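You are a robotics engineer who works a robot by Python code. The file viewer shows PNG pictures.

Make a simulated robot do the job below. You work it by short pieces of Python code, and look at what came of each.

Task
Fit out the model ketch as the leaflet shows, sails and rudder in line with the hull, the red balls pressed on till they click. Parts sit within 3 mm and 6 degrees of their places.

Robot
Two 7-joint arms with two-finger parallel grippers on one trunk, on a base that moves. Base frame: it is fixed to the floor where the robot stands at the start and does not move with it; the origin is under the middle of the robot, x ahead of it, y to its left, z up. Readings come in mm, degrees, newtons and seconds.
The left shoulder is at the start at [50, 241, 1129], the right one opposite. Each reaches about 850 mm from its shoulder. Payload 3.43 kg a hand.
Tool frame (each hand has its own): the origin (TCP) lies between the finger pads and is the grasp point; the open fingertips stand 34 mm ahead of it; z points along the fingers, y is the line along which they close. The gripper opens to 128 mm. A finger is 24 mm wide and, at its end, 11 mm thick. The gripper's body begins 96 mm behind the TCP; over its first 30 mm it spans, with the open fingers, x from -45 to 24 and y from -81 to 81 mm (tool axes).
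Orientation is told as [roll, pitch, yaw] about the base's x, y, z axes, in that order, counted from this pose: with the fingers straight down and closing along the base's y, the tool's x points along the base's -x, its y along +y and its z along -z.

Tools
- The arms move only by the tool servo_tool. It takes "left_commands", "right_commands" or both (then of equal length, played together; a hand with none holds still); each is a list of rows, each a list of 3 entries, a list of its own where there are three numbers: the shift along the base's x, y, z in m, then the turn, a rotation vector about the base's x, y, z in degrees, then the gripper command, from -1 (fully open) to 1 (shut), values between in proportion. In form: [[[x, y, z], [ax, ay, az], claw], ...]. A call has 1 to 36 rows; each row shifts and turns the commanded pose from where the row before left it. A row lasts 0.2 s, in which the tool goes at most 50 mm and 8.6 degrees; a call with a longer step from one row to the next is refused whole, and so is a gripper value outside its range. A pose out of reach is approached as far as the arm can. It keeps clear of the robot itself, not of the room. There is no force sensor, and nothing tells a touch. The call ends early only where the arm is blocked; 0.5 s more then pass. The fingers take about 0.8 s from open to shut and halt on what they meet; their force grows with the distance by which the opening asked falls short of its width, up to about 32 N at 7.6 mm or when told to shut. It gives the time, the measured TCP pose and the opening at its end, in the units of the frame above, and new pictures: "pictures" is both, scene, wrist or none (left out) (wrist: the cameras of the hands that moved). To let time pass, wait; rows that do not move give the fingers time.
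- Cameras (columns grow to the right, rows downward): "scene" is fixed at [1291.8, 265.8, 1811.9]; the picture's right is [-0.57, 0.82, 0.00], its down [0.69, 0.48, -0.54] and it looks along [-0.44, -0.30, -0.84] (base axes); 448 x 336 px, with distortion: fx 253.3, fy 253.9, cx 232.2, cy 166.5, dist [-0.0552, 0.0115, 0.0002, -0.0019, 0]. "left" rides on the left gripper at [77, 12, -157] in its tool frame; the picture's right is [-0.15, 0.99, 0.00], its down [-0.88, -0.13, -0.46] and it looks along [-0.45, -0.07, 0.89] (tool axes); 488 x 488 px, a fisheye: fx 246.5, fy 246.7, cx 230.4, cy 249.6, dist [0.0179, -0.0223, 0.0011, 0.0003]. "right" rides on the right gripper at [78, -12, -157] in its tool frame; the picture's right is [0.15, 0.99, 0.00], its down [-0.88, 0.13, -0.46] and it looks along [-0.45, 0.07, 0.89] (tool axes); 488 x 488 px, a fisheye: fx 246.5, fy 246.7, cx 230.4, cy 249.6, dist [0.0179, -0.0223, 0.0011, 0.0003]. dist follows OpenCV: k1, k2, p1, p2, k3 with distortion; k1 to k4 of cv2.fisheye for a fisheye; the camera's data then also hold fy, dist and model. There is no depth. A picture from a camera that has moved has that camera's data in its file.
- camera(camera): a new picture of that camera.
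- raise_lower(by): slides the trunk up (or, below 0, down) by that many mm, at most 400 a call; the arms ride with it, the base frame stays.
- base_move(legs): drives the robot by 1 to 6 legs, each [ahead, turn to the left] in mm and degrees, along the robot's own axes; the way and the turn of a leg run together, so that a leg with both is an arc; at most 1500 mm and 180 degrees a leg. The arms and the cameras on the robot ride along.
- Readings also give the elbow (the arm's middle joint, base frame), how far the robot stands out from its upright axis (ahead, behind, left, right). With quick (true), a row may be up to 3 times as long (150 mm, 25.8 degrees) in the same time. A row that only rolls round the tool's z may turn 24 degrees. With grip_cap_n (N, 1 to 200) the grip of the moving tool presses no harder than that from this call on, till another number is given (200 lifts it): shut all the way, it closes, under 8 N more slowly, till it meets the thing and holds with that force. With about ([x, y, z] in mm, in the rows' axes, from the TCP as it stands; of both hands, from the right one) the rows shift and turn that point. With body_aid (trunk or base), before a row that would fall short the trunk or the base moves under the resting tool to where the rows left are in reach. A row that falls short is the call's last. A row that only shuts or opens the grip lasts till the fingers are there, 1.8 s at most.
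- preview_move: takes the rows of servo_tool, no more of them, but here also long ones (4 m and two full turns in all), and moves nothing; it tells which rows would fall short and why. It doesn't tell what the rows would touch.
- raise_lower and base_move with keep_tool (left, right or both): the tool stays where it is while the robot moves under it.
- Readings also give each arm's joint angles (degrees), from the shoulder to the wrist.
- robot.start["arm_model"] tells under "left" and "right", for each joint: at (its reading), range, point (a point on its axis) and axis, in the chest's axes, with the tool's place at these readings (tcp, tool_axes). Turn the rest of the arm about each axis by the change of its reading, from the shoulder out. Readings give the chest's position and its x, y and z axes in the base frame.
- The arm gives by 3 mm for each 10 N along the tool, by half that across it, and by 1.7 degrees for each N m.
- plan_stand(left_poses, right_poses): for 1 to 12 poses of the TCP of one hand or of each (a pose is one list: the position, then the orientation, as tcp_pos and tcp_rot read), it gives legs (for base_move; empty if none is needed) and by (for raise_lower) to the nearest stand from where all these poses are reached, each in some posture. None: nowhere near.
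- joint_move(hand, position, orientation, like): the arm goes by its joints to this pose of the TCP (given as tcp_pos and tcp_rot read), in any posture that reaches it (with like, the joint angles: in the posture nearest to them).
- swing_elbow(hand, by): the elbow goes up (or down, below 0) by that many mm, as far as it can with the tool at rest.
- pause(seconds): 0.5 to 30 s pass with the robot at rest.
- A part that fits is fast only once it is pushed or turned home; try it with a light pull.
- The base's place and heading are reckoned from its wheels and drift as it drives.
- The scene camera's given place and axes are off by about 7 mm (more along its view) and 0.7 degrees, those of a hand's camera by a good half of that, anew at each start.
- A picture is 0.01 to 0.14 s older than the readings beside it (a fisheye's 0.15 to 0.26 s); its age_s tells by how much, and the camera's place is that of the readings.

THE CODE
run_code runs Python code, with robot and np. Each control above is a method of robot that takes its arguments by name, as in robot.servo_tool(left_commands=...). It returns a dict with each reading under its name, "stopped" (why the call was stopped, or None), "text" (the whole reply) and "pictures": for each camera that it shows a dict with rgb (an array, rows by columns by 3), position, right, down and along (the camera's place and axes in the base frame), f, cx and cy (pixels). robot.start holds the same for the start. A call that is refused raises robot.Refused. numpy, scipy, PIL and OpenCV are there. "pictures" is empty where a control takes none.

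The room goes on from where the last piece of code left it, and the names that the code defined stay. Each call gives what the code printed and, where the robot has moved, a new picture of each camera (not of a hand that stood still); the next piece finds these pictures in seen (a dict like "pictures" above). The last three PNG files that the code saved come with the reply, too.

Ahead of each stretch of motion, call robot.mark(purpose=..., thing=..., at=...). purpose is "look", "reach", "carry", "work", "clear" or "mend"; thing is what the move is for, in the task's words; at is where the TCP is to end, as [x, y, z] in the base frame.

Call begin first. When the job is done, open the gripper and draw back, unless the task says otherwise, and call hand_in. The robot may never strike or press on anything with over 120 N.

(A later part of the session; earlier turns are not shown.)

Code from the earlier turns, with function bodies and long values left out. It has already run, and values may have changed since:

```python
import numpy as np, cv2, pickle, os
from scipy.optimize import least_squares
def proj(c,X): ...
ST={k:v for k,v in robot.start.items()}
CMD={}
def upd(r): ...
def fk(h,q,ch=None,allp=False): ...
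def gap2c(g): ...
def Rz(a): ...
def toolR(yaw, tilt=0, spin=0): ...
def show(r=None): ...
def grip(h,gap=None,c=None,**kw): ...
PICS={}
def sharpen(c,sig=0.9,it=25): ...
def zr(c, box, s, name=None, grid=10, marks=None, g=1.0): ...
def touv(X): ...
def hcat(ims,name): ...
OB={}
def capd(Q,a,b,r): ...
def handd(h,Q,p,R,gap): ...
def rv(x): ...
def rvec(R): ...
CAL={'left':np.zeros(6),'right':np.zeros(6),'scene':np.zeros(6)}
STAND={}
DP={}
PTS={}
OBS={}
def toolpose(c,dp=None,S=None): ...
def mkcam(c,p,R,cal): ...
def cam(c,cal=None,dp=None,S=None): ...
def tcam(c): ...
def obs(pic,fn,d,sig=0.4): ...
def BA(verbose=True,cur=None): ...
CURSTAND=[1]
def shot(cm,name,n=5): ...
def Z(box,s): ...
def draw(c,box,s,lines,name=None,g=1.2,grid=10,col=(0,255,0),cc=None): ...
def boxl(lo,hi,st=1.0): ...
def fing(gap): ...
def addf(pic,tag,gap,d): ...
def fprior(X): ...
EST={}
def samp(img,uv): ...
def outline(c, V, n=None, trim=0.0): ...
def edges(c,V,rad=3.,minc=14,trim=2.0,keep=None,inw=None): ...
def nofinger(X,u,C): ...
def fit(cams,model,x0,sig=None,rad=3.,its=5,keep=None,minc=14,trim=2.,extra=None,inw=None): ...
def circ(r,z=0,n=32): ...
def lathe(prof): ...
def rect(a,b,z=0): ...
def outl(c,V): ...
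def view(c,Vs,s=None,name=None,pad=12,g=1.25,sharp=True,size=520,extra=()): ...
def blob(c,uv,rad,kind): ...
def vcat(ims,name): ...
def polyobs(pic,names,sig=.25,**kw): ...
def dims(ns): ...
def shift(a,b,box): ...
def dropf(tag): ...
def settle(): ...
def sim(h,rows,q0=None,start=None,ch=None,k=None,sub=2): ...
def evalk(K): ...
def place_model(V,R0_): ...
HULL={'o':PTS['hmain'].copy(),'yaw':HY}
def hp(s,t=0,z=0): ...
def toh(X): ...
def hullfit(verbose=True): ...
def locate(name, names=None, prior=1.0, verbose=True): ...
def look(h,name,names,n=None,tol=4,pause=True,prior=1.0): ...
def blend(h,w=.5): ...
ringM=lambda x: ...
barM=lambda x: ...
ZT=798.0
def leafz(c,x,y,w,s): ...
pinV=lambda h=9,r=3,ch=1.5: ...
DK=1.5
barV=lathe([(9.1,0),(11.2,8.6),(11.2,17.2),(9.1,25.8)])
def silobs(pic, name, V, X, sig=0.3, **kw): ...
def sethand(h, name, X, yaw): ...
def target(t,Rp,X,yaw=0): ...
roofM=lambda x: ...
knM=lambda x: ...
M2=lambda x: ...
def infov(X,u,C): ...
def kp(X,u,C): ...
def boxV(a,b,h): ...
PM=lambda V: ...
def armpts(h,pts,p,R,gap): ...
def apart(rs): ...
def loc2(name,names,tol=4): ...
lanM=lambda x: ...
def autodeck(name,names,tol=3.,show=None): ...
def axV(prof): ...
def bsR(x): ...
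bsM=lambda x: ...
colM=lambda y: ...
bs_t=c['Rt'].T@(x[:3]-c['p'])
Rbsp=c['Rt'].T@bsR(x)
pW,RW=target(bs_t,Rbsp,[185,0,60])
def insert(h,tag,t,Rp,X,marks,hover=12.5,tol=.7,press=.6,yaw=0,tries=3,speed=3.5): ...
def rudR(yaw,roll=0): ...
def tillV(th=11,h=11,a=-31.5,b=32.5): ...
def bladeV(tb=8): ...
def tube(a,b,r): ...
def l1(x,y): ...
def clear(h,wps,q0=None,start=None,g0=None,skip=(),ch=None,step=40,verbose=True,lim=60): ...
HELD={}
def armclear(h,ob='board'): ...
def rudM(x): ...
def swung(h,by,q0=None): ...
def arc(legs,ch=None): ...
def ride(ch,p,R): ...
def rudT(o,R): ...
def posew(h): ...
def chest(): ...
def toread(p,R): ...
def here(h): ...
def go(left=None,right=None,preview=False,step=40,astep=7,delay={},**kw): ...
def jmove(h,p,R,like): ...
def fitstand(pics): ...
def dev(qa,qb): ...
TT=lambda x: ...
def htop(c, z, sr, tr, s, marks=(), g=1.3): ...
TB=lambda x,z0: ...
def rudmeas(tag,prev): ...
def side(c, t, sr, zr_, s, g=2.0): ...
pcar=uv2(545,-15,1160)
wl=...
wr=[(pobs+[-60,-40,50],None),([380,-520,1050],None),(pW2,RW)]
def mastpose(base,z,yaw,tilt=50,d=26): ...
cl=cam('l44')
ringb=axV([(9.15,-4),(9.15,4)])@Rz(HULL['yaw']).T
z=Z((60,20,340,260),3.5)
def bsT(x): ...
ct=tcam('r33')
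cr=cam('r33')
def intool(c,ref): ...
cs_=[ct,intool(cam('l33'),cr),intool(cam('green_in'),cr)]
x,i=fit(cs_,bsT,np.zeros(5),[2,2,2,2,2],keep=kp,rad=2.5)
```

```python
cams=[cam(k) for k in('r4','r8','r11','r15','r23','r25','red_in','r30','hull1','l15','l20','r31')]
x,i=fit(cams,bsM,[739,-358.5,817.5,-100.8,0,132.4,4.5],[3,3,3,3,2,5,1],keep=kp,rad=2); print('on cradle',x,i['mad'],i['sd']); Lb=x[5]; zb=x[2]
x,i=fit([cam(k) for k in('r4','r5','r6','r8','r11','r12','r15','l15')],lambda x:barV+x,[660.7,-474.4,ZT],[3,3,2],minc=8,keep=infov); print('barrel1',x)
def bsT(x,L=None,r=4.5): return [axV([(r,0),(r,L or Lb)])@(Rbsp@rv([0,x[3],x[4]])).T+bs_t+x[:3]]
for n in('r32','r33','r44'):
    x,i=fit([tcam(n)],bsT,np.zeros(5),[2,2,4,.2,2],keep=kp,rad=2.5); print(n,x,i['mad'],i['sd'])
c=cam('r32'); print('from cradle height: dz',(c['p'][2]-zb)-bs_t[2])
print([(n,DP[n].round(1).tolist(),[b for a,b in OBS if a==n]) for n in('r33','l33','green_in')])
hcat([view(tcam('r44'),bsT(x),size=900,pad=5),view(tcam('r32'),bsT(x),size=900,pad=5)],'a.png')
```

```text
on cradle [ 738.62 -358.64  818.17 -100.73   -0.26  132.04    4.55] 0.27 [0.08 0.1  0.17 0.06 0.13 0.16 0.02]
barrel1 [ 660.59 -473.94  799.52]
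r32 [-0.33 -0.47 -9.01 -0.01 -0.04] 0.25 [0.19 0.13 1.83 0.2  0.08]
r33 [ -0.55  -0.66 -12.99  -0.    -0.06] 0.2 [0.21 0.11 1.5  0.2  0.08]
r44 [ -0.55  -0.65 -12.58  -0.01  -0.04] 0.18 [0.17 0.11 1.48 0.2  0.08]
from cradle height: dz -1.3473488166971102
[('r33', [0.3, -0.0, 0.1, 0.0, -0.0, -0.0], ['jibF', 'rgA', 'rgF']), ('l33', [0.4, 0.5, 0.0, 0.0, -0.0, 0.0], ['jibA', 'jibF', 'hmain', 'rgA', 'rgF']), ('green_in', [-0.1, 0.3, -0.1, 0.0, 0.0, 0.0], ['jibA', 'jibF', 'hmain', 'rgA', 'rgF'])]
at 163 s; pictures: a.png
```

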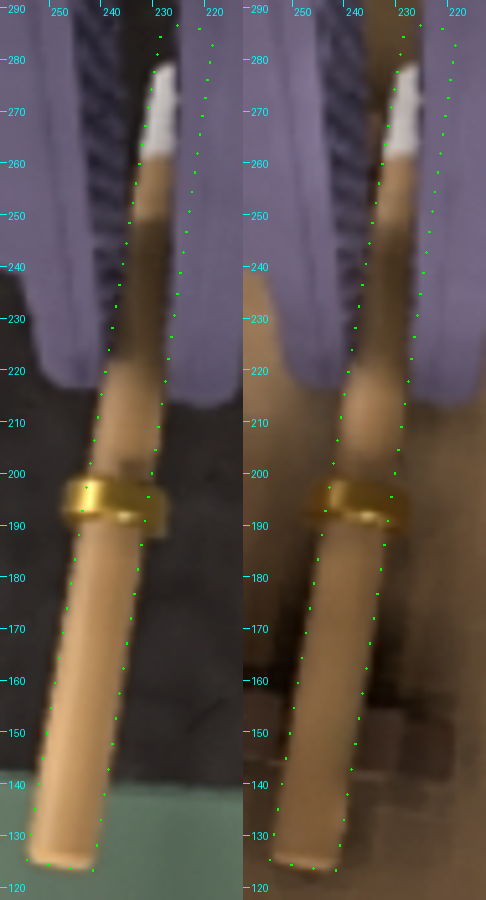

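```python
M=lambda x:bsT(x,r=x[5])
for n in('r31','r32','r44'):
    if n=='r31': continue
    x,i=fit([tcam(n)],M,[0,0,-1.3,0,0,4.75],[2,2,3,.1,2,.5],rad=2,keep=lambda X,u,C:kp(X,u,C)|((u[:,1]>277)&(u[:,0]>226.5)&(u[:,0]<229.5))); print(n,x,i['mad'],i['sd'])
a=view(tcam('r44'),M(x),size=900,pad=5)
cr=cam('r33'); cs_=[intool(cam('l33'),cr),intool(cam('green_in'),cr)]
# inner end face and collar centre as seen by the left camera
ims=[]
for c in cs_:
    V=bsT([0,0,-1.35,0,0])[0]; col=axV([(7.6,53),(7.6,57.5)])@Rbsp.T+bs_t+[0,0,-1.35]
    ims.append(view(c,[V,col],s=10,pad=5))
    y,i=fit([c],lambda y:V+[0,y[0],y[1]],[0,0],[3,4],keep=lambda X,u,C:X[:,0]>50,rad=3); print('left view: dy,dz extra',y,i['mad'],i['sd'])
hcat([a]+ims,'a.png')
```

```text
r32 [-0.03  0.01 -1.11  0.   -0.07  4.8 ] 0.2 [0.16 0.09 0.67 0.1  0.08 0.05]
r44 [-0.07  0.07 -0.97 -0.   -0.09  4.96] 0.15 [0.16 0.09 0.79 0.1  0.08 0.05]
left view: dy,dz extra [-0.12  2.22] 0.35 [0.15 0.39]
left view: dy,dz extra [-0.12  3.38] 0.29 [0.13 0.24]
at 163 s; pictures: a.png
```

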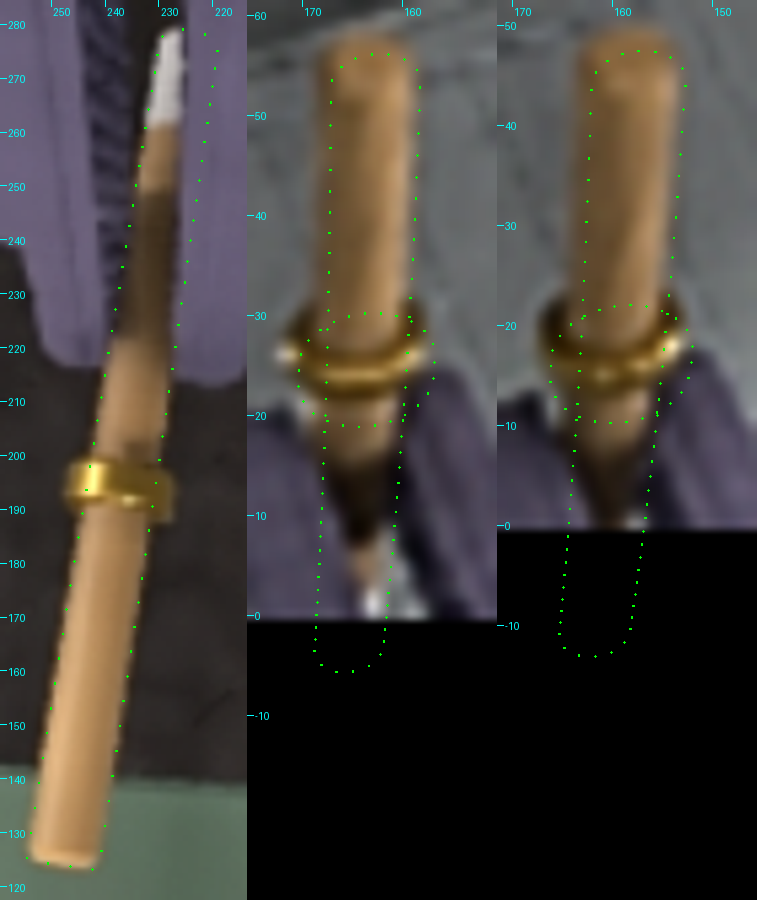

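```python
ZT=799.2; DZ=1.2
for k in('cabin','barrels','lanterns','rudderP','slvS','deck'): OB[k]=OB[k]+[0,0,DZ]
bs_t=bs_t+[0,0,-1.2]
EST['right']=toolpose(PICS['r44']); EST['left']=toolpose(PICS['l44'])
pI,RI=target(bs_t,Rbsp,[168,0,11])
wr=[(pI+[0,0,20],RI),(pI,RI,None,15)]
plk=hp(10,85,135); Rlk=toolR(-122,48)
wl=[(plk,Rlk)]
o=clear('left',wl,g0=gap2c(80)); o3=clear('right',wr+[(target(bs_t,Rbsp,[91,0,10])[0],RI)])
fc=mkcam(PICS['l44'],plk,Rlk,CAL['left']); print(proj(fc,np.array([hp(140,0,10),hp(168,0,10),hp(220,0,10),hp(0,0,0)])))
q,pts,p,R,e=o[-1]; q2,pts2,p2,R2,e=o3[-1]
print([round(min(v.min() for v in list(handd('right',Q,p2,R2,9).values())+[capd(Q,pts2[3],pts2[5],42)])-r) for Q,r in armpts('left',pts,p,R,80)])
if go(left=wl,right=wr,preview=True):
    robot.mark(purpose='carry',thing='bowsprit (the left camera watches its height)',at=pI.tolist())
    go(left=wl,right=wr); settle(); shot('right','r45',6); shot('left','l45',14)
```

```text
left 15 rows; end q [ 85.  -1. -88.  75. 108. -48. -33.] elbow [ 701.  112. 1193.] maxerr 0.0 margins [60. 22. 51. 20. 56. 34. 86.] 
    {}
right 6 rows; end q [ 104.   85. -115.  114.  -93.   80.  -70.] elbow [ 285. -580. 1224.] maxerr 0.0 margins [62. 59. 32. 30. 71. 28. 85.] 
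    {'deck': (11, 'fing', 5)}
[[207.03 197.87]
 [215.66 204.42]
 [229.24 214.8 ]
 [143.94 143.84]]
[87, 231, 177, 230, 480]
hands apart (147, 0, 'cam', 14)
15 rows: every row is in reach
left 15 rows at [ 593.8 -465.3 1038.1] err [-0.6  0.2 -0.1] [-0.1 -0.2  0.2] gap 79.8 q [ 84.  -1. -87.  75. 106. -48. -32.] el [ 705.  113. 1191.]
right 15 rows at [ 452.4 -686.   936.8] err [-0.6 -1.4 -0.9] [ 0.2  0.  -0.2] gap 8.6 q [ 104.   87. -113.  101.  -91.   80.  -85.] el [ 270. -576. 1224.]
at 168 s; pictures: scene, right, left
```

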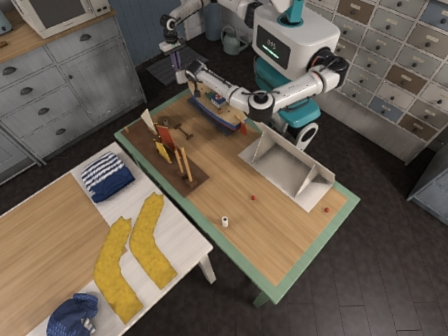

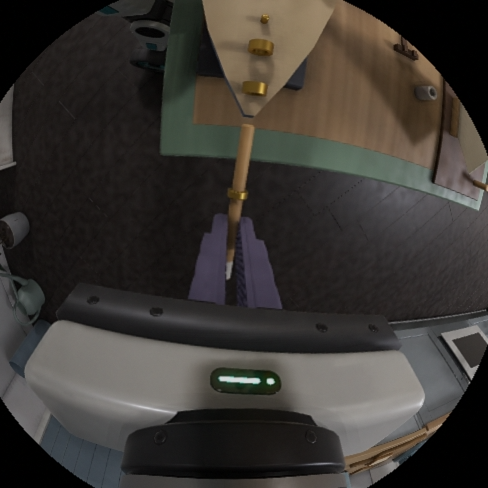

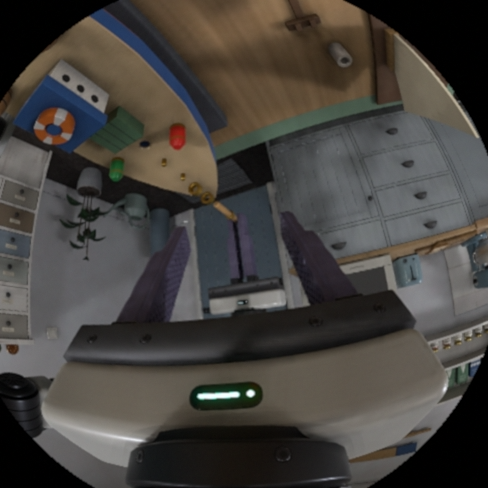

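```python
def bowloc(n):
    autodeck(n,['jibF'] if n[0]=='r' else ['jibA','jibF','hmain'],tol=4)
    for k in('rgA','rgF'): silobs(n,k,ringb,PTS[k],rad=3,keep=infov)
    locate(n,prior=1.5,verbose=False)
    for k in('rgA','rgF'): silobs(n,k,ringb,PTS[k],.2,rad=2,keep=infov)
    locate(n,prior=1.5); c=cam(n); print({b:(proj(c,PTS[b])-v[0]).round(1).tolist() for (a,b),v in OBS.items() if a==n}); return c
cr=bowloc('r45'); cl=bowloc('l45')
x0=toh(cr['p']+cr['Rt']@bs_t); Rb=Rz(-HULL['yaw'])@cr['Rt']@Rbsp; print('by hand',x0,rvec(Rb))
def bsW(x,Rb): return [(axV([(4.6,0),(4.6,50)])@Rb.T+x[:3])@Rz(HULL['yaw']).T+HULL['o'],(axV([(7.6,53),(7.6,57.5)])@Rb.T+x[:3])@Rz(HULL['yaw']).T+HULL['o']]
M=lambda x:bsW(x,Rb)[:1]
x,i=fit([cr,cl],M,x0,[2,2,4],rad=2.5,keep=lambda X,u,C:(X-HULL['o'])@Rz(HULL['yaw'])[:,0]<x0[0]+46); print('stereo',x,i['mad'],i['sd'])
hcat([view(cr,bsW(x,Rb)+[ringb+PTS['rgF'],ringb+PTS['rgA']],size=700,pad=6),view(cl,bsW(x,Rb)+[ringb+PTS['rgF'],ringb+PTS['rgA']],s=15,pad=6,g=1.8)],'a.png')
```

```text
r45 3 pts rms 0.14 dp [-0.85  0.73  0.36  0.03 -0.    0.04] vs cmd [-1.07 -0.48 -0.68]
{'jibF': [0.0, -0.3], 'rgA': [-0.1, 0.2], 'rgF': [0.0, -0.1]}
l45 5 pts rms 0.16 dp [-0.02  0.68  0.67 -0.04  0.03  0.02] vs cmd [0.   0.91 0.28]
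{'jibA': [-0.2, -0.1], 'jibF': [-0.2, -0.2], 'hmain': [0.0, 0.0], 'rgA': [-0.1, -0.1], 'rgF': [0.2, 0.3]}
by hand [168.61  -0.76  10.71] [-0.05  0.25 -0.12]
stereo [168.66  -0.43   8.51] 0.31 [0.11 0.05 0.21]
at 168 s; pictures: a.png
```

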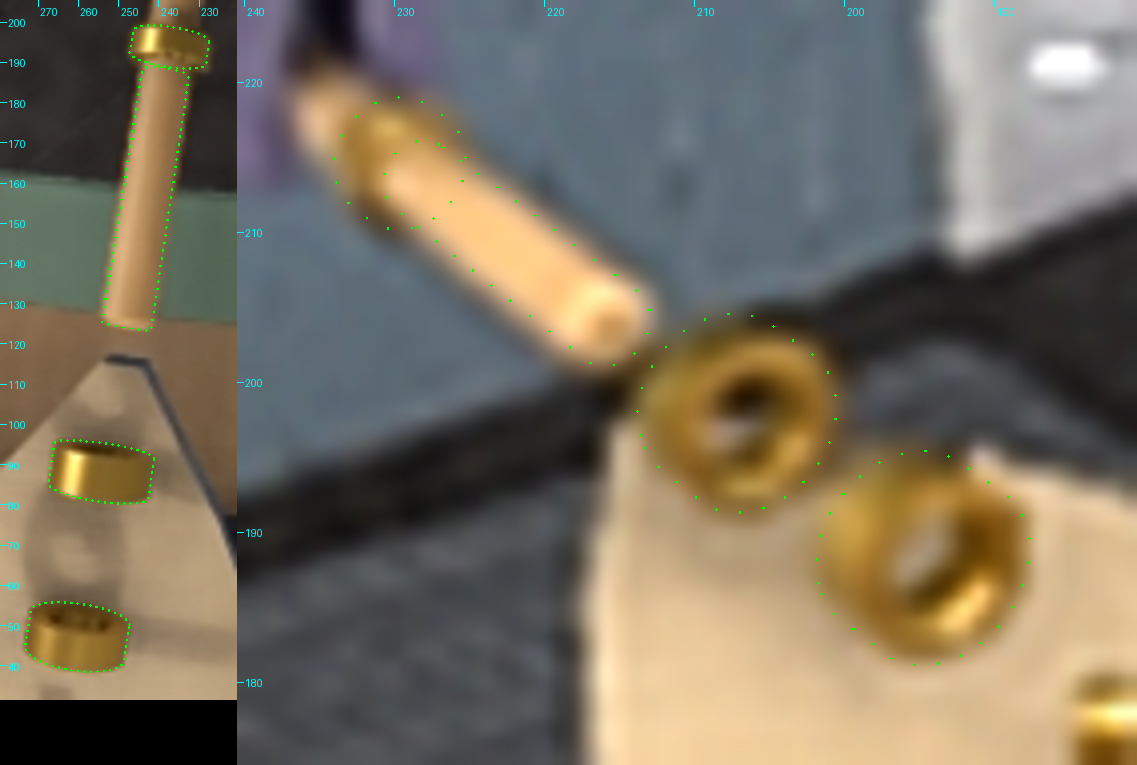

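```python
bs_t,_=sethand('right','r45',x,0); blend('right',.6); print(bs_t)
def bsgo(s,t=0,z=9.8): return target(bs_t,Rbsp,[s,t,z])
def bsmeas(tag):
    settle(); shot('right','r'+tag,5); shot('left','l'+tag,10); DP['l'+tag]=DP['l45'].copy(); cl=cam('l'+tag); cr=bowloc('r'+tag) if tag<'47' else cam('r'+tag)
    x0=toh(cr['p']+cr['Rt']@bs_t); Rb=Rz(-HULL['yaw'])@cr['Rt']@Rbsp
    print('by hand',x0,rvec(Rb),'left cam shift',shift(PICS['l45'],PICS['l'+tag],(150,120,200,180)))
    return cr,cl,x0,Rb
go(right=[(*bsgo(165),None,5),(*bsgo(149),None,8)])
cr,cl,x0,Rb=bsmeas('46')
x,i=fit([cr,cl],lambda x:bsW(x,Rb),x0,[1,2,3],rad=2,keep=lambda X,u,C:(lambda s:(s>x0[0]+22)&(abs(s-x0[0]-50)>1.5))((X-HULL['o'])@Rz(HULL['yaw'])[:,0])); print('stereo',x,i['mad'],i['sd'])
hcat([view(cr,bsW(x,Rb)+[ringb+PTS['rgF'],ringb+PTS['rgA']],size=600,pad=6),view(cl,bsW(x,Rb)+[ringb+PTS['rgF']],s=15,pad=6,g=1.8)],'a.png')
```

```text
[88.38  0.08 25.69]
right 4 rows at [ 456.9 -666.1  938.6] err [-0.3 -0.1 -0.1] [ 0.1  0.1 -0.1] gap 8.6 q [ 103.   87. -113.  104.  -92.   81.  -81.] el [ 269. -576. 1222.]
r46 3 pts rms 0.18 dp [-0.16  0.18  0.04  0.02 -0.    0.01] vs cmd [-0.49 -0.01  0.14]
{'jibF': [0.0, -0.3], 'rgA': [-0.0, 0.3], 'rgF': [0.0, -0.1]}
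by hand [149.02  -0.32  10.3 ] [-0.13  0.24 -0.13] left cam shift [ 0.07 -0.01]
stereo [149.41  -0.34  10.04] 0.42 [0.13 0.05 0.25]
at 170 s; pictures: scene, right, a.png
```

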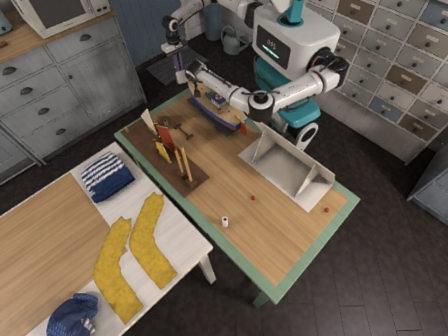

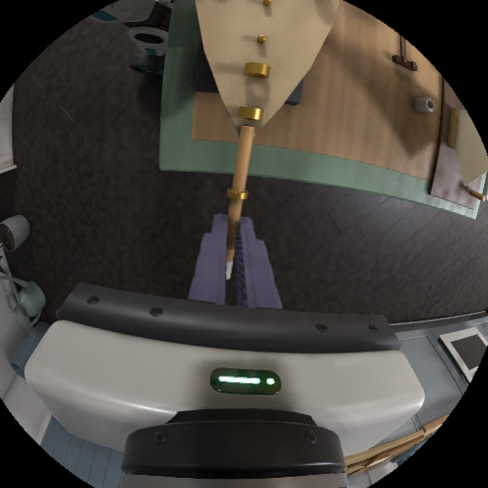

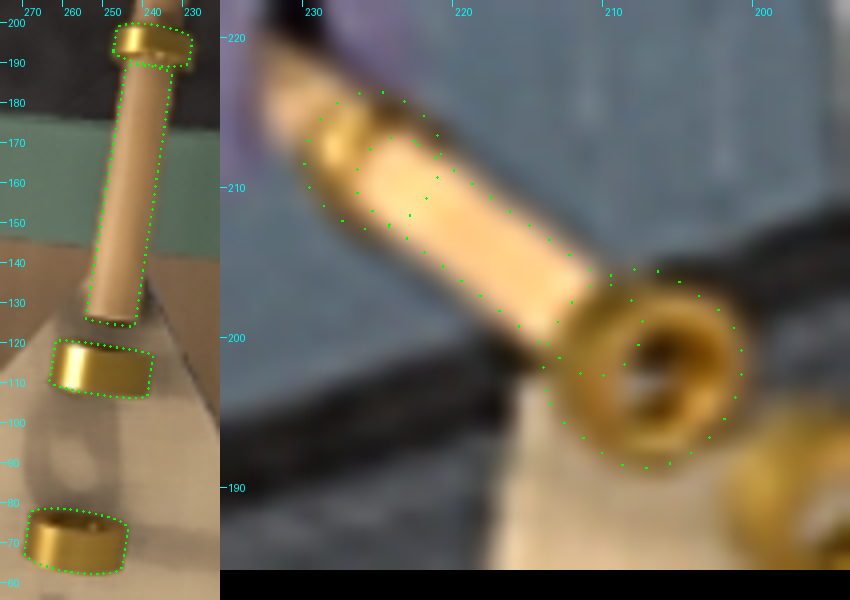

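```python
import inspect
print([k for k in PICS][-12:])
print(HULL, bs_t, rvec(Rbsp))
print(EST['right'][0],CMD['right'][0], toh(EST['right'][0]+EST['right'][1]@bs_t), toh(CMD['right'][0]+CMD['right'][1]@bs_t))
print(list(OB.keys()), HELD)
```

```text
['l40', 'r41', 'l41', 'r42', 'l42', 'r43', 'r44', 'l44', 'r45', 'l45', 'r46', 'l46']
{'o': array([ 514.23, -435.57,  903.2 ]), 'yaw': np.float64(-103.80423654869486)} [88.38  0.08 25.69] [  0.29 180.     0.13]
[ 456.72 -666.    938.82] [ 457.21 -665.99  938.68] [149.02  -0.32  10.3 ] [149.   -0.    9.8]
['board', 'main', 'miz', 'red', 'yel', 'jib', 'deck', 'cabin', 'slvL', 'ball1', 'barrels', 'lanterns', 'slvS', 'rudderP'] {'left': None, 'right': 9}
at 170 s; pictures: none, as the robot has not moved
```

```python
blend('right',.5)
robot.mark(purpose='work',thing='bowsprit',at=bsgo(91.5)[0].round().tolist())
go(right=[(*bsgo(116),None,4)])
cr,cl,x0,Rb=bsmeas('47')
```

```text
right 10 rows at [ 465.7 -635.4  938.3] err [ 0.7 -1.4 -0.4] [-0.1 -0.4  0.4] gap 8.6 q [ 102.   87. -112.  110.  -93.   80.  -75.] el [ 273. -578. 1225.]
by hand [116.33   0.16   9.75] [ 0.15 -0.16  0.14] left cam shift [-0.    0.08]
at 172 s; pictures: scene, right
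```

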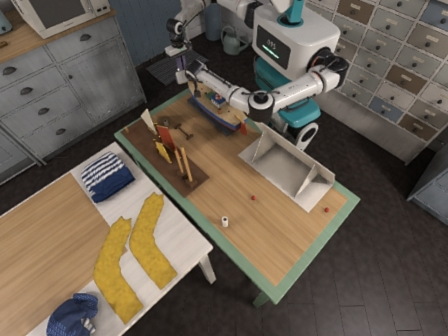

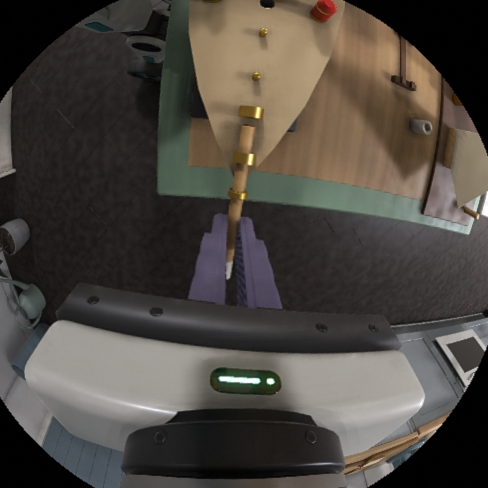

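```python
a=zr(PICS['r47'],(205,85,285,215),7); b=zr(PICS['l47'],(170,170,330,300),7)
hcat([a,b],'a.png')
print(proj(cr,hp(116.3,0.16,9.75)),proj(cr,hp(109.4,0,9.8)))
```

```text
[248.06 124.24] [249.23 115.41]
at 172 s; pictures: a.png
```

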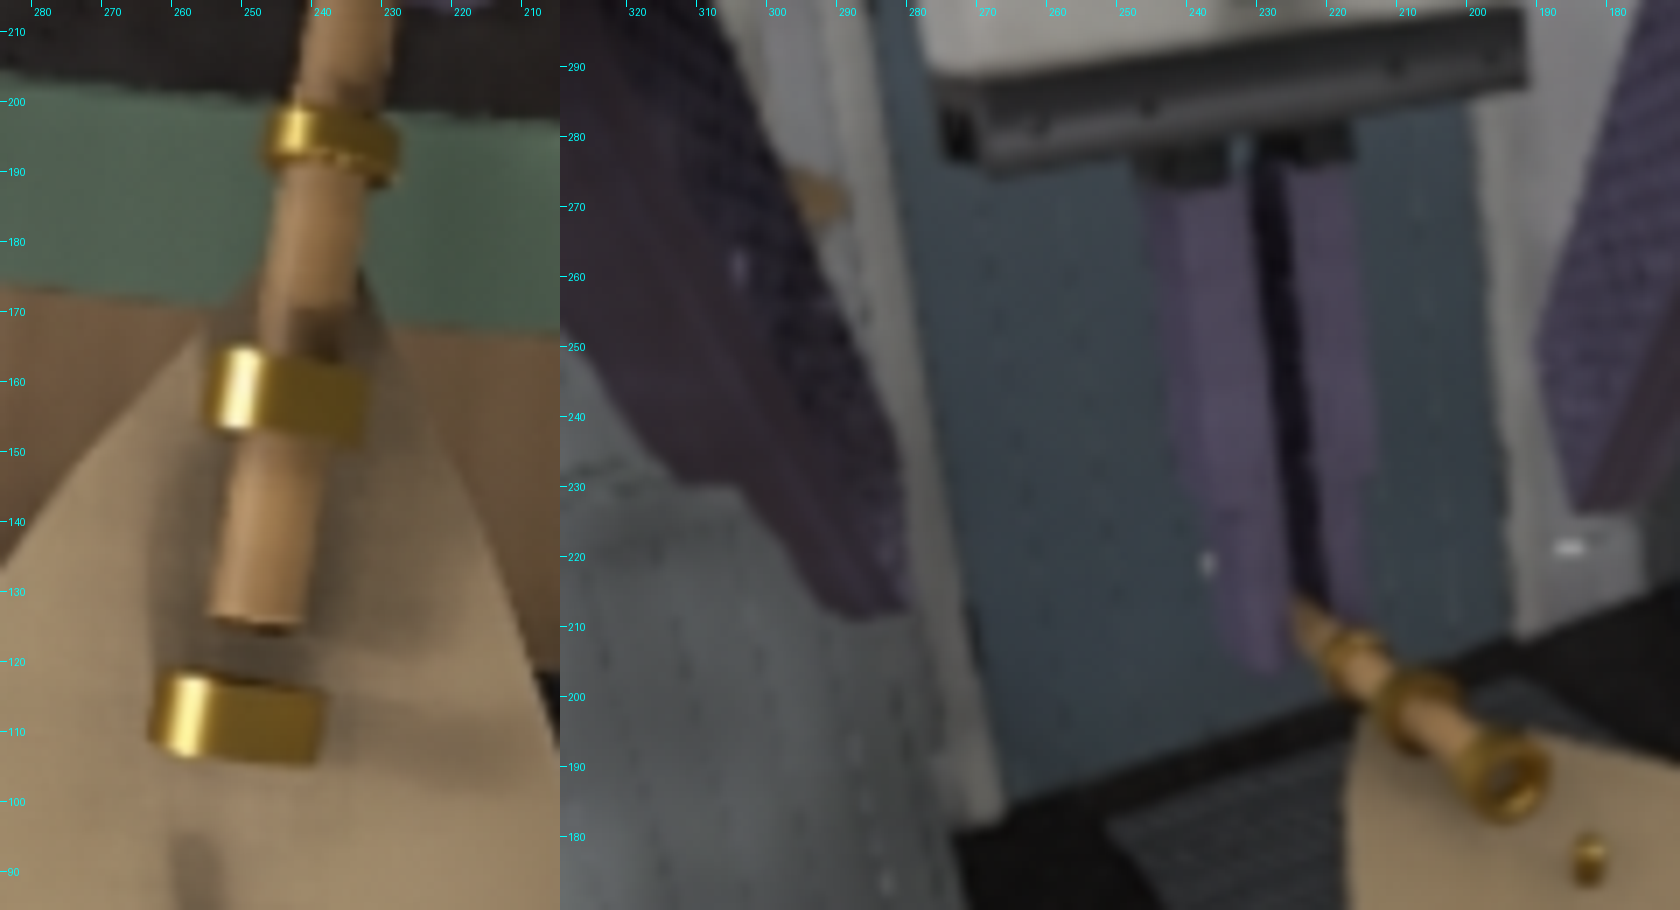

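```python
go(right=[(*bsgo(91.5),None,3.5)])
cr,cl,x0,Rb=bsmeas('48')
a=zr(PICS['r48'],(205,105,285,235),7); b=zr(PICS['l48'],(170,170,330,300),7)
hcat([a,b],'a.png')
```

```text
right 8 rows at [ 471.1 -612.5  939.4] err [ 0.1 -2.4  0.7] [-0.5  0.   0.3] gap 8.6 q [ 102.   85. -111.  114.  -94.   80.  -70.] el [ 281. -578. 1226.]
by hand [93.59  0.36  8.96] [ 0.13 -0.5   0.26] left cam shift [-0.02 -0.13]
at 175 s; pictures: scene, right, a.png
```

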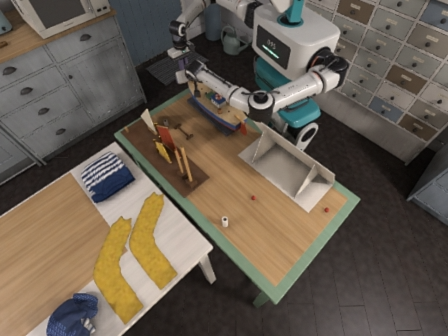

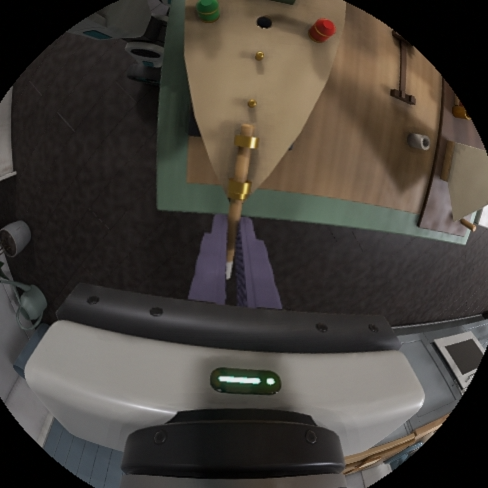

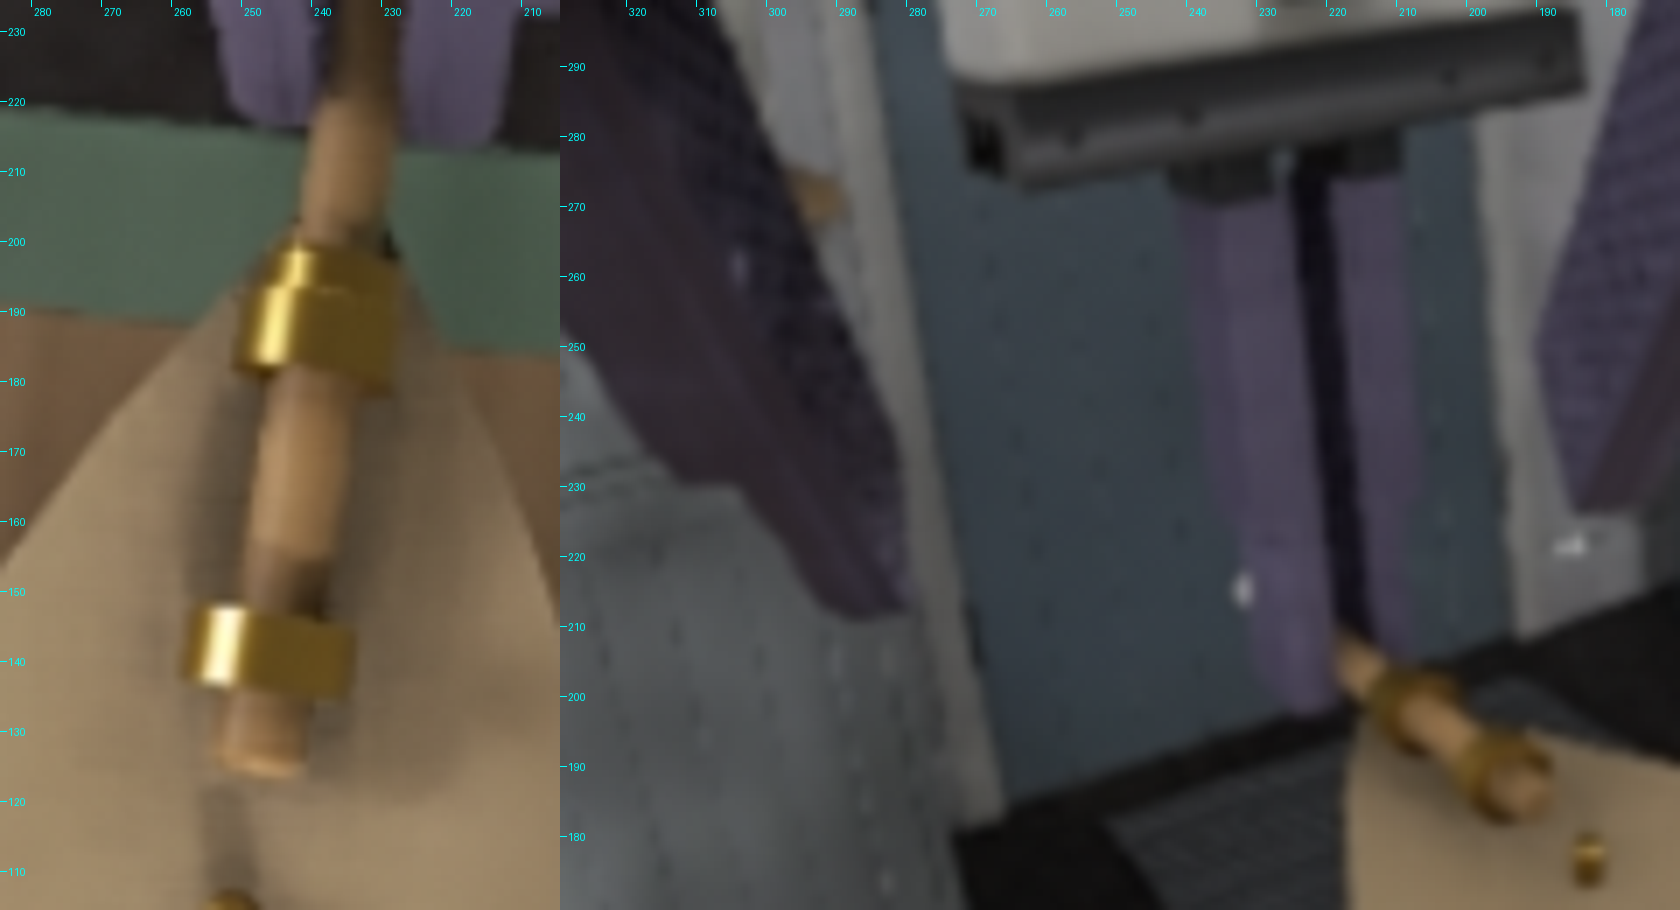

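```python
for k in ['mainbase','mizbase','maintop','miztop','slvS','slvL','ball1','redpeak','redring','jibtop','rackC']: print(k,PTS[k].round(1),touv(PTS[k]).round(1))
res=[]
for n in PICS:
    try: c=cam(n)
    except Exception as e: continue
    if n[0]=='s' : continue
    X=(PTS['mainbase']+PTS['miztop'])/2
    p=proj(c,X); d=np.linalg.norm(X-c['p'])
    if np.hypot(p[0]-240,p[1]-245)<235 and 0<p[0]<488 and 0<p[1]<488: res.append((round(d),n,p.round().tolist()))
print(sorted(res)[:25])
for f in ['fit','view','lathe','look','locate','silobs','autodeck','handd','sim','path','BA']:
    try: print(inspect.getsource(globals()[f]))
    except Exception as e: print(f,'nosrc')
```

```text
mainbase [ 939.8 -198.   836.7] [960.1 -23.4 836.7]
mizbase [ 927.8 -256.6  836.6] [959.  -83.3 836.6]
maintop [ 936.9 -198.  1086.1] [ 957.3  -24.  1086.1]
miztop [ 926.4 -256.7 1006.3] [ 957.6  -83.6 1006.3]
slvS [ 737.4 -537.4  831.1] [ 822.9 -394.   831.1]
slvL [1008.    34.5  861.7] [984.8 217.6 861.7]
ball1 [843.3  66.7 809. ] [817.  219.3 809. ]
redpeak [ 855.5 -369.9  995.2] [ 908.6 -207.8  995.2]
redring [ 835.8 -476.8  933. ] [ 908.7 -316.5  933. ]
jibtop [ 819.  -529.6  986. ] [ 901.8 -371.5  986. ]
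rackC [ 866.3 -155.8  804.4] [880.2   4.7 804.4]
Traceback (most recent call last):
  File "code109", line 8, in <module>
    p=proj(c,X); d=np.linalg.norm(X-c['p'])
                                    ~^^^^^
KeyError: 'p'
at 175 s; pictures: none, as the robot has not moved
```

```python
print(cam('r48').keys())
res=[]
for n in PICS:
    try: c=cam(n)
    except Exception as e: continue
    if 'p' not in c: continue
    X=(PTS['mainbase']+PTS['miztop'])/2
    p=proj(c,X); d=np.linalg.norm(X-c['position'])
    if np.hypot(p[0]-240,p[1]-245)<235 and 0<p[0]<488 and 0<p[1]<488: res.append((round(d),n,p.round().tolist()))
print(sorted(res)[:25])
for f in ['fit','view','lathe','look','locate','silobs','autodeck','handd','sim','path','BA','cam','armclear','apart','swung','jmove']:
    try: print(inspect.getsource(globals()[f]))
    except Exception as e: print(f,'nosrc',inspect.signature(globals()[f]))
```

```text
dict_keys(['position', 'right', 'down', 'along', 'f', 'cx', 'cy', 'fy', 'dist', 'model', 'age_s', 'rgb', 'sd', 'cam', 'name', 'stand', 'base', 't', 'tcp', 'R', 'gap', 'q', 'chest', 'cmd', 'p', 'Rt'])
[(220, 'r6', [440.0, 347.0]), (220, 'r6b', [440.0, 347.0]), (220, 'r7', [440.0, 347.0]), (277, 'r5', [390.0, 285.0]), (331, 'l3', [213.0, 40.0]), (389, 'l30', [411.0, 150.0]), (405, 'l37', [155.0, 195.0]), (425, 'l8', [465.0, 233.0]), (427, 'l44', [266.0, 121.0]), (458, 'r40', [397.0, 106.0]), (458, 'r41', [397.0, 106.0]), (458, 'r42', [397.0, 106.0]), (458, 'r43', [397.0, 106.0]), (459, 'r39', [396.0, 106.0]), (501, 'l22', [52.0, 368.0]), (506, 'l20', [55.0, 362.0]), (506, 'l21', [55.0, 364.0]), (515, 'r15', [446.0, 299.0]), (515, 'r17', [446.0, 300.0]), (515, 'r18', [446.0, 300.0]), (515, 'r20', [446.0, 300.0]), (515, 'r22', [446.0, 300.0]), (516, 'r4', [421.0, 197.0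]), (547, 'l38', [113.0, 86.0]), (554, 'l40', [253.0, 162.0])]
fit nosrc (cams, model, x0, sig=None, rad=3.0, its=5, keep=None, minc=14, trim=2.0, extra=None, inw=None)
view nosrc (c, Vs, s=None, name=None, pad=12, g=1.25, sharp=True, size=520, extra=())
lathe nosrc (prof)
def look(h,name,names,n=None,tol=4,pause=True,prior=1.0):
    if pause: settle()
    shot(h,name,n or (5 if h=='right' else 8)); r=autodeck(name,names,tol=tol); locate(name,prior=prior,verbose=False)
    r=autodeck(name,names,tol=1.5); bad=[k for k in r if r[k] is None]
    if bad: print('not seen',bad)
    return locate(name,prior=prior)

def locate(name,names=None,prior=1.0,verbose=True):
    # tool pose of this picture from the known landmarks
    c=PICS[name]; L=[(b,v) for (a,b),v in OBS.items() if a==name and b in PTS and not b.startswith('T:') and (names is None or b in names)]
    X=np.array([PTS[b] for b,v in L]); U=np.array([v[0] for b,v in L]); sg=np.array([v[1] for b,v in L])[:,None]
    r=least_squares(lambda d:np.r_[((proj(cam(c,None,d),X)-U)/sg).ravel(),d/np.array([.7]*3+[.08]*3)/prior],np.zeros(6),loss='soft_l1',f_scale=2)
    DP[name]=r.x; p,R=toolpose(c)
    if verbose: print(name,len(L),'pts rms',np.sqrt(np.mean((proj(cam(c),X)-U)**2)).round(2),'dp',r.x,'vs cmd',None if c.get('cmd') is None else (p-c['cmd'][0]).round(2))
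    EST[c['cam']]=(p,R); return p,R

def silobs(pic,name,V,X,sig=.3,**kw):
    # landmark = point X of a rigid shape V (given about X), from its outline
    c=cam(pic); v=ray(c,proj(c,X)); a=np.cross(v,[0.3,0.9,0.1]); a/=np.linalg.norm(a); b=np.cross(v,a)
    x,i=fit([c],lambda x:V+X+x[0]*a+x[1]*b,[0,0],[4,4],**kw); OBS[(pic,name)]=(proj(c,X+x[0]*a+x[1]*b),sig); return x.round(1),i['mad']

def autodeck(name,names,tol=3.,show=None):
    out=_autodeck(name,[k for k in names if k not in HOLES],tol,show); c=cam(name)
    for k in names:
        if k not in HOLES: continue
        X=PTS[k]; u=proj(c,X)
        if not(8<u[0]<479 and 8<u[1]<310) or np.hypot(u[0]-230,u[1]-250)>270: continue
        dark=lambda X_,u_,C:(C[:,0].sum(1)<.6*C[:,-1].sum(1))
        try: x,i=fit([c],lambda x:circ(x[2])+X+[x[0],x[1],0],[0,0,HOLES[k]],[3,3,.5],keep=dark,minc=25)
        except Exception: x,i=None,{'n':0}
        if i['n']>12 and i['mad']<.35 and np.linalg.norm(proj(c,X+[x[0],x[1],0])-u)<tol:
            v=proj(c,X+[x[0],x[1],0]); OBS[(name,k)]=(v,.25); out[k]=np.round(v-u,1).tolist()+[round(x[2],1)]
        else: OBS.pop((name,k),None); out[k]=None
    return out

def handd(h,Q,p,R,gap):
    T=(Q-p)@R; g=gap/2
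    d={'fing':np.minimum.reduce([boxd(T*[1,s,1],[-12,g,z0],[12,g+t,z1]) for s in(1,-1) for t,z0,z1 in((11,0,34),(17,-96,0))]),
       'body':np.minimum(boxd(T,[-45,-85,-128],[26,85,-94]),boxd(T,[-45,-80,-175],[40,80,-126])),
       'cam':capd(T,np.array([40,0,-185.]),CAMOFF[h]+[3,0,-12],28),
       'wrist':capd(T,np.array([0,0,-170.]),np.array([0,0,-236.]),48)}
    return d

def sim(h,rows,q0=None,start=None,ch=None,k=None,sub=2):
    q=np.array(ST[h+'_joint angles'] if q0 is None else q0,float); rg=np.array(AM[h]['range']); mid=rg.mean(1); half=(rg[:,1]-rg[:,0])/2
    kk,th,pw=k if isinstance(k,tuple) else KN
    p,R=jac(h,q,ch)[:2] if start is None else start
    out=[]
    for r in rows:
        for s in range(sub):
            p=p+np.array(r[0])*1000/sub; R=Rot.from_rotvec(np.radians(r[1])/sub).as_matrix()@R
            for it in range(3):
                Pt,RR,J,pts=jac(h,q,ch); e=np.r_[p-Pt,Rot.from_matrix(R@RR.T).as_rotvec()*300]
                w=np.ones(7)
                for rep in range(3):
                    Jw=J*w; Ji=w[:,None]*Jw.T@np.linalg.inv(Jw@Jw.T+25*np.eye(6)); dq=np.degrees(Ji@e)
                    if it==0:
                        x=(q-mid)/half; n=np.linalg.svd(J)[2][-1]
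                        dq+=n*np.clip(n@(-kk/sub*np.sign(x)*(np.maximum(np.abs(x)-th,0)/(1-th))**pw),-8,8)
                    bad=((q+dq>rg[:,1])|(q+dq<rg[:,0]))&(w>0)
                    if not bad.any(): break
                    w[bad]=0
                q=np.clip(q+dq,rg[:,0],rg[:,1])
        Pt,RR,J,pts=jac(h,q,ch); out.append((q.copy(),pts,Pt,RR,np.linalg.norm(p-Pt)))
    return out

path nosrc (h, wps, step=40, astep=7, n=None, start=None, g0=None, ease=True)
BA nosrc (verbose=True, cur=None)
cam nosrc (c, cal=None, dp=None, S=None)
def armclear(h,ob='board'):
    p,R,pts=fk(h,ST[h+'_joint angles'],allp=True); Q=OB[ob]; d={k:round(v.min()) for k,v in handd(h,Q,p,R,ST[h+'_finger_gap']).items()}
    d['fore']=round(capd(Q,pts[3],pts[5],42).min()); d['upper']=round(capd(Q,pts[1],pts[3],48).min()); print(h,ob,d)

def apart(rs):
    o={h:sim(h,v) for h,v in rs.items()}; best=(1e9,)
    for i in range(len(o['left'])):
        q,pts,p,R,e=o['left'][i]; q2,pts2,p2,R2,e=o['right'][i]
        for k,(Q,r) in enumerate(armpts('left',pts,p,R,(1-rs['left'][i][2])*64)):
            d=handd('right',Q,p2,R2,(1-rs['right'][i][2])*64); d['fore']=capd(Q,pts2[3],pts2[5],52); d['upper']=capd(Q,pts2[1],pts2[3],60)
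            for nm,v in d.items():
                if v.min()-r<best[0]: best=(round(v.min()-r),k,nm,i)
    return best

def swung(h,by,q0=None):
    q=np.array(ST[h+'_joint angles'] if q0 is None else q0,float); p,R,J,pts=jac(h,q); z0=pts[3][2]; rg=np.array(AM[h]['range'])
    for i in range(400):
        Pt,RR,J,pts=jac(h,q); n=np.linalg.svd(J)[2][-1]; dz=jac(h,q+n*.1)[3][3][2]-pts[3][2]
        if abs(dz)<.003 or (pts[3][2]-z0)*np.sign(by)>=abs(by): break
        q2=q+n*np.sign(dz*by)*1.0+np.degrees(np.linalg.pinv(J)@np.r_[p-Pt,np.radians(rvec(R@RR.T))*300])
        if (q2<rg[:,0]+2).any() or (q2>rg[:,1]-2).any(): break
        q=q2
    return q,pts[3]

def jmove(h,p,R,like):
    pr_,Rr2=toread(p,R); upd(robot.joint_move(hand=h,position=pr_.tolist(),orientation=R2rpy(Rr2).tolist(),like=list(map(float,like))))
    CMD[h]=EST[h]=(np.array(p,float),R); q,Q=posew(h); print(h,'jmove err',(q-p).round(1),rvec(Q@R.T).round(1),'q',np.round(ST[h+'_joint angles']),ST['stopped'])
at 175 s; pictures: none, as the robot has not moved
```

```python
def around(n,Xs,pad=15,size=700,g=1.2):
    c=cam(n); U=proj(c,np.array(Xs)); lo=np.floor(U.min(0)-pad).astype(int).clip(0,487); hi=np.ceil(U.max(0)+pad).astype(int).clip(0,487)
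    s=max(1,int(size/max(hi-lo))); return zr(PICS[n],(lo[0],lo[1],hi[0],hi[1]),s,g=g)
Xs=[PTS[k] for k in ['mainbase','mizbase','maintop','miztop']]+[PTS['mainbase']-[0,0,40],PTS['mizbase']-[0,0,40]]
hcat([around(n,Xs) for n in ['l37','l44','l30']],'a.png')
hcat([around(n,Xs) for n in ['r5','r40','l3']],'b.png')
```

```text
at 175 s; pictures: a.png, b.png
```

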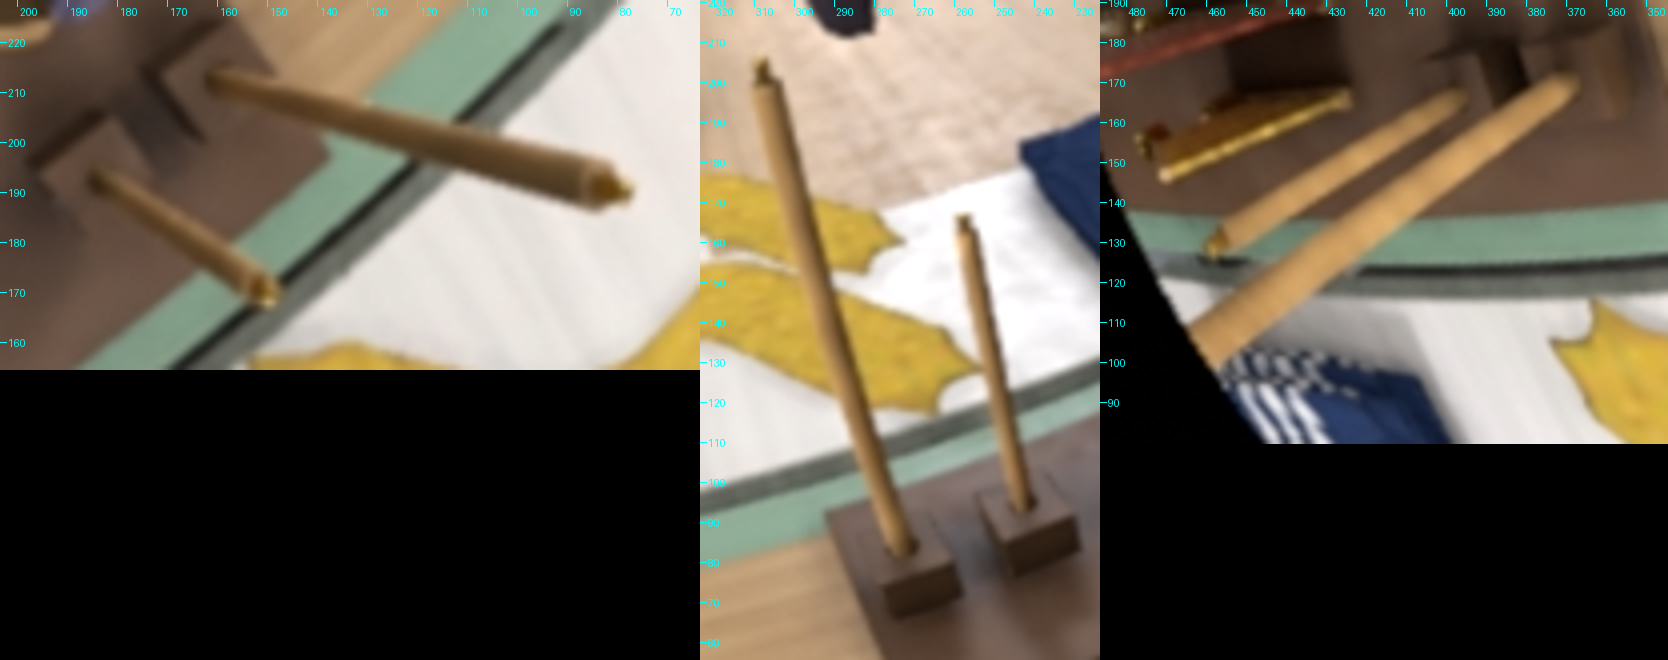

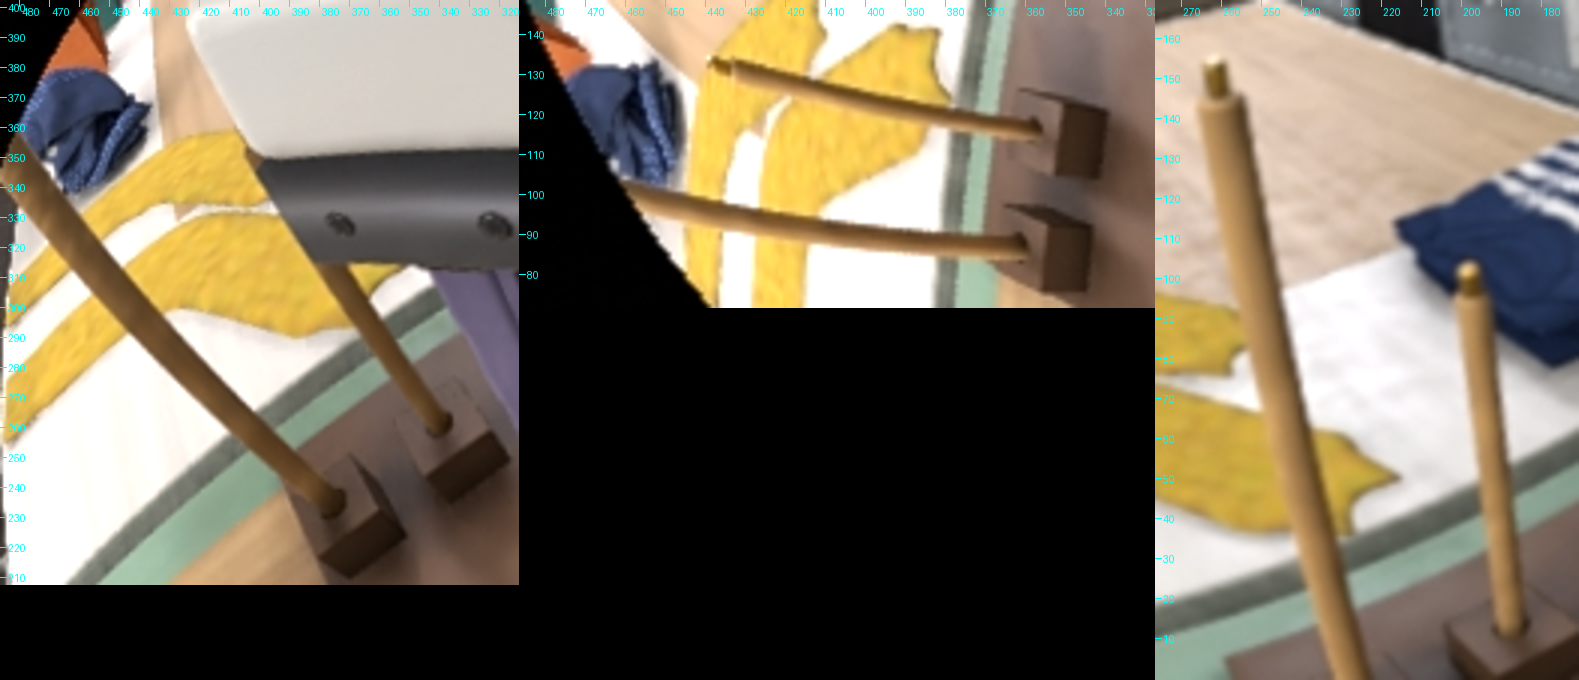

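```python
from scipy.ndimage import map_coordinates, gaussian_filter
def cyl_pts(c,A,d,r,ls):
    P=A+np.outer(ls,d); n=np.cross(d,P-c['position']); n/=np.linalg.norm(n,axis=1)[:,None]
    return np.r_[P+r*n,P-r*n], np.r_[n,-n]
def cyl_edges(c,A,d,r,ls,rad=3.,minc=12):
    P,n=cyl_pts(c,A,d,r,ls); U=proj(c,P); T=proj(c,P+d*1.0)-U; T/=np.linalg.norm(T,axis=1)[:,None]
    N=np.c_[-T[:,1],T[:,0]]; sgn=np.sign(((proj(c,P+n*.5)-U)*N).sum(1)); N*=sgn[:,None]
    im=c['rgb'].astype(float); ts=np.arange(-rad-1,rad+1.01,.25)
    S=U[:,None,None,:]+ts[None,:,None,None]*N[:,None,None,:]+np.array([-1,0,1.])[None,None,:,None]*T[:,None,None,:]
    C=np.stack([map_coordinates(im[...,k],[S[...,1],S[...,0]],order=3,mode='nearest').mean(2) for k in range(3)],-1)
    G=np.linalg.norm(C[:,4:]-C[:,:-4],axis=2); tg=ts[2:-2]; k=G[:,2:-2].argmax(1)+2; i=np.arange(len(k))
    g0,g1,g2=G[i,k-1],G[i,k],G[i,k+1]; off=tg[k]+.25*np.clip(.5*(g0-g2)/np.minimum(g0-2*g1+g2,-1e-6),-1,1)
    ok=(g1>minc)&(np.abs(off)<rad-.2)&(U>3).all(1)&(U<484).all(1)&(np.hypot(U[:,0]-230,U[:,1]-250)<275)
    return U+off[:,None]*N,N,ok
def cylfit(items,x0,sig,axis,its=4,rad=3.,verbose=True):
    # items: (cam, ls); axis(x)->(A,d,r)
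    x=np.array(x0,float); x0=x.copy(); sig=np.array(sig,float)
    for it in range(its):
        E=[cyl_edges(c,*axis(x),ls,rad if it<2 else min(rad,1.8)) for c,ls in items]
        def res(x,split=False):
            o=[((proj(c,cyl_pts(c,*axis(x),ls)[0])-U)*N).sum(1)[ok] for (c,ls),(U,N,ok) in zip(items,E)]
            return o if split else np.r_[np.concatenate(o)/.3,(x-x0)/sig]
        r=least_squares(res,x,loss='soft_l1'); x=r.x
    if verbose:
        for (c,ls),(U,N,ok),o in zip(items,E,res(x,True)):
            side_=np.r_[np.ones(len(ls)),-np.ones(len(ls))][ok]
            print('  ',c.get('name'),len(o),'of',2*len(ls),'side+ %.2f side- %.2f mad %.2f'%(np.median(o[side_>0]) if (side_>0).any() else np.nan,np.median(o[side_<0]) if (side_<0).any() else np.nan,np.median(np.abs(o)) if len(o) else np.nan))
    return x
def vax(z0):
    def f(x):
        d=np.array([np.radians(x[2]),np.radians(x[3]),1.]); return np.array([x[0],x[1],z0]),d/np.linalg.norm(d),x[4]
    return f
xm=cylfit([(cam(n),np.linspace(a,b,25)) for n,a,b in [('l37',15,230),('l44',15,230),('l30',15,200),('r5',15,200),('r40',15,200),('l3',40,230)]],[939.8,-198,-.6,0,6],[4,4,2,2,1],vax(836)); print(xm.round(2))
xz=cylfit([(cam(n),np.linspace(a,b,25)) for n,a,b in [('l37',15,150),('l44',15,150),('l30',15,150),('r5',15,80),('r40',15,150),('l3',15,150)]],[927.8,-256.6,-.5,0,5],[4,4,2,2,1],vax(836)); print(xz.round(2))
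```

```text
l37 42 of 50 side+ 1.05 side- 0.18 mad 0.45
   l44 39 of 50 side+ 0.47 side- -0.11 mad 0.19
   l30 49 of 50 side+ -0.52 side- -0.03 mad 0.37
   r5 48 of 50 side+ -0.11 side- 0.04 mad 0.10
   r40 49 of 50 side+ -0.59 side- 0.88 mad 0.80
   l3 44 of 50 side+ 0.31 side- -0.34 mad 0.34
[ 938.78 -197.45   -0.05   -0.13    5.74]
   l37 25 of 50 side+ 1.21 side- 0.14 mad 0.18
   l44 36 of 50 side+ 0.26 side- -0.10 mad 0.21
   l30 50 of 50 side+ -0.51 side- -0.03 mad 0.27
   r5 48 of 50 side+ -0.13 side- -0.05 mad 0.11
   r40 49 of 50 side+ 0.41 side- 1.00 mad 0.93
   l3 47 of 50 side+ 0.12 side- -0.38 mad 0.27
[ 928.03 -256.94   -0.26   -0.11    4.64]
at 175 s; pictures: none, as the robot has not moved
```

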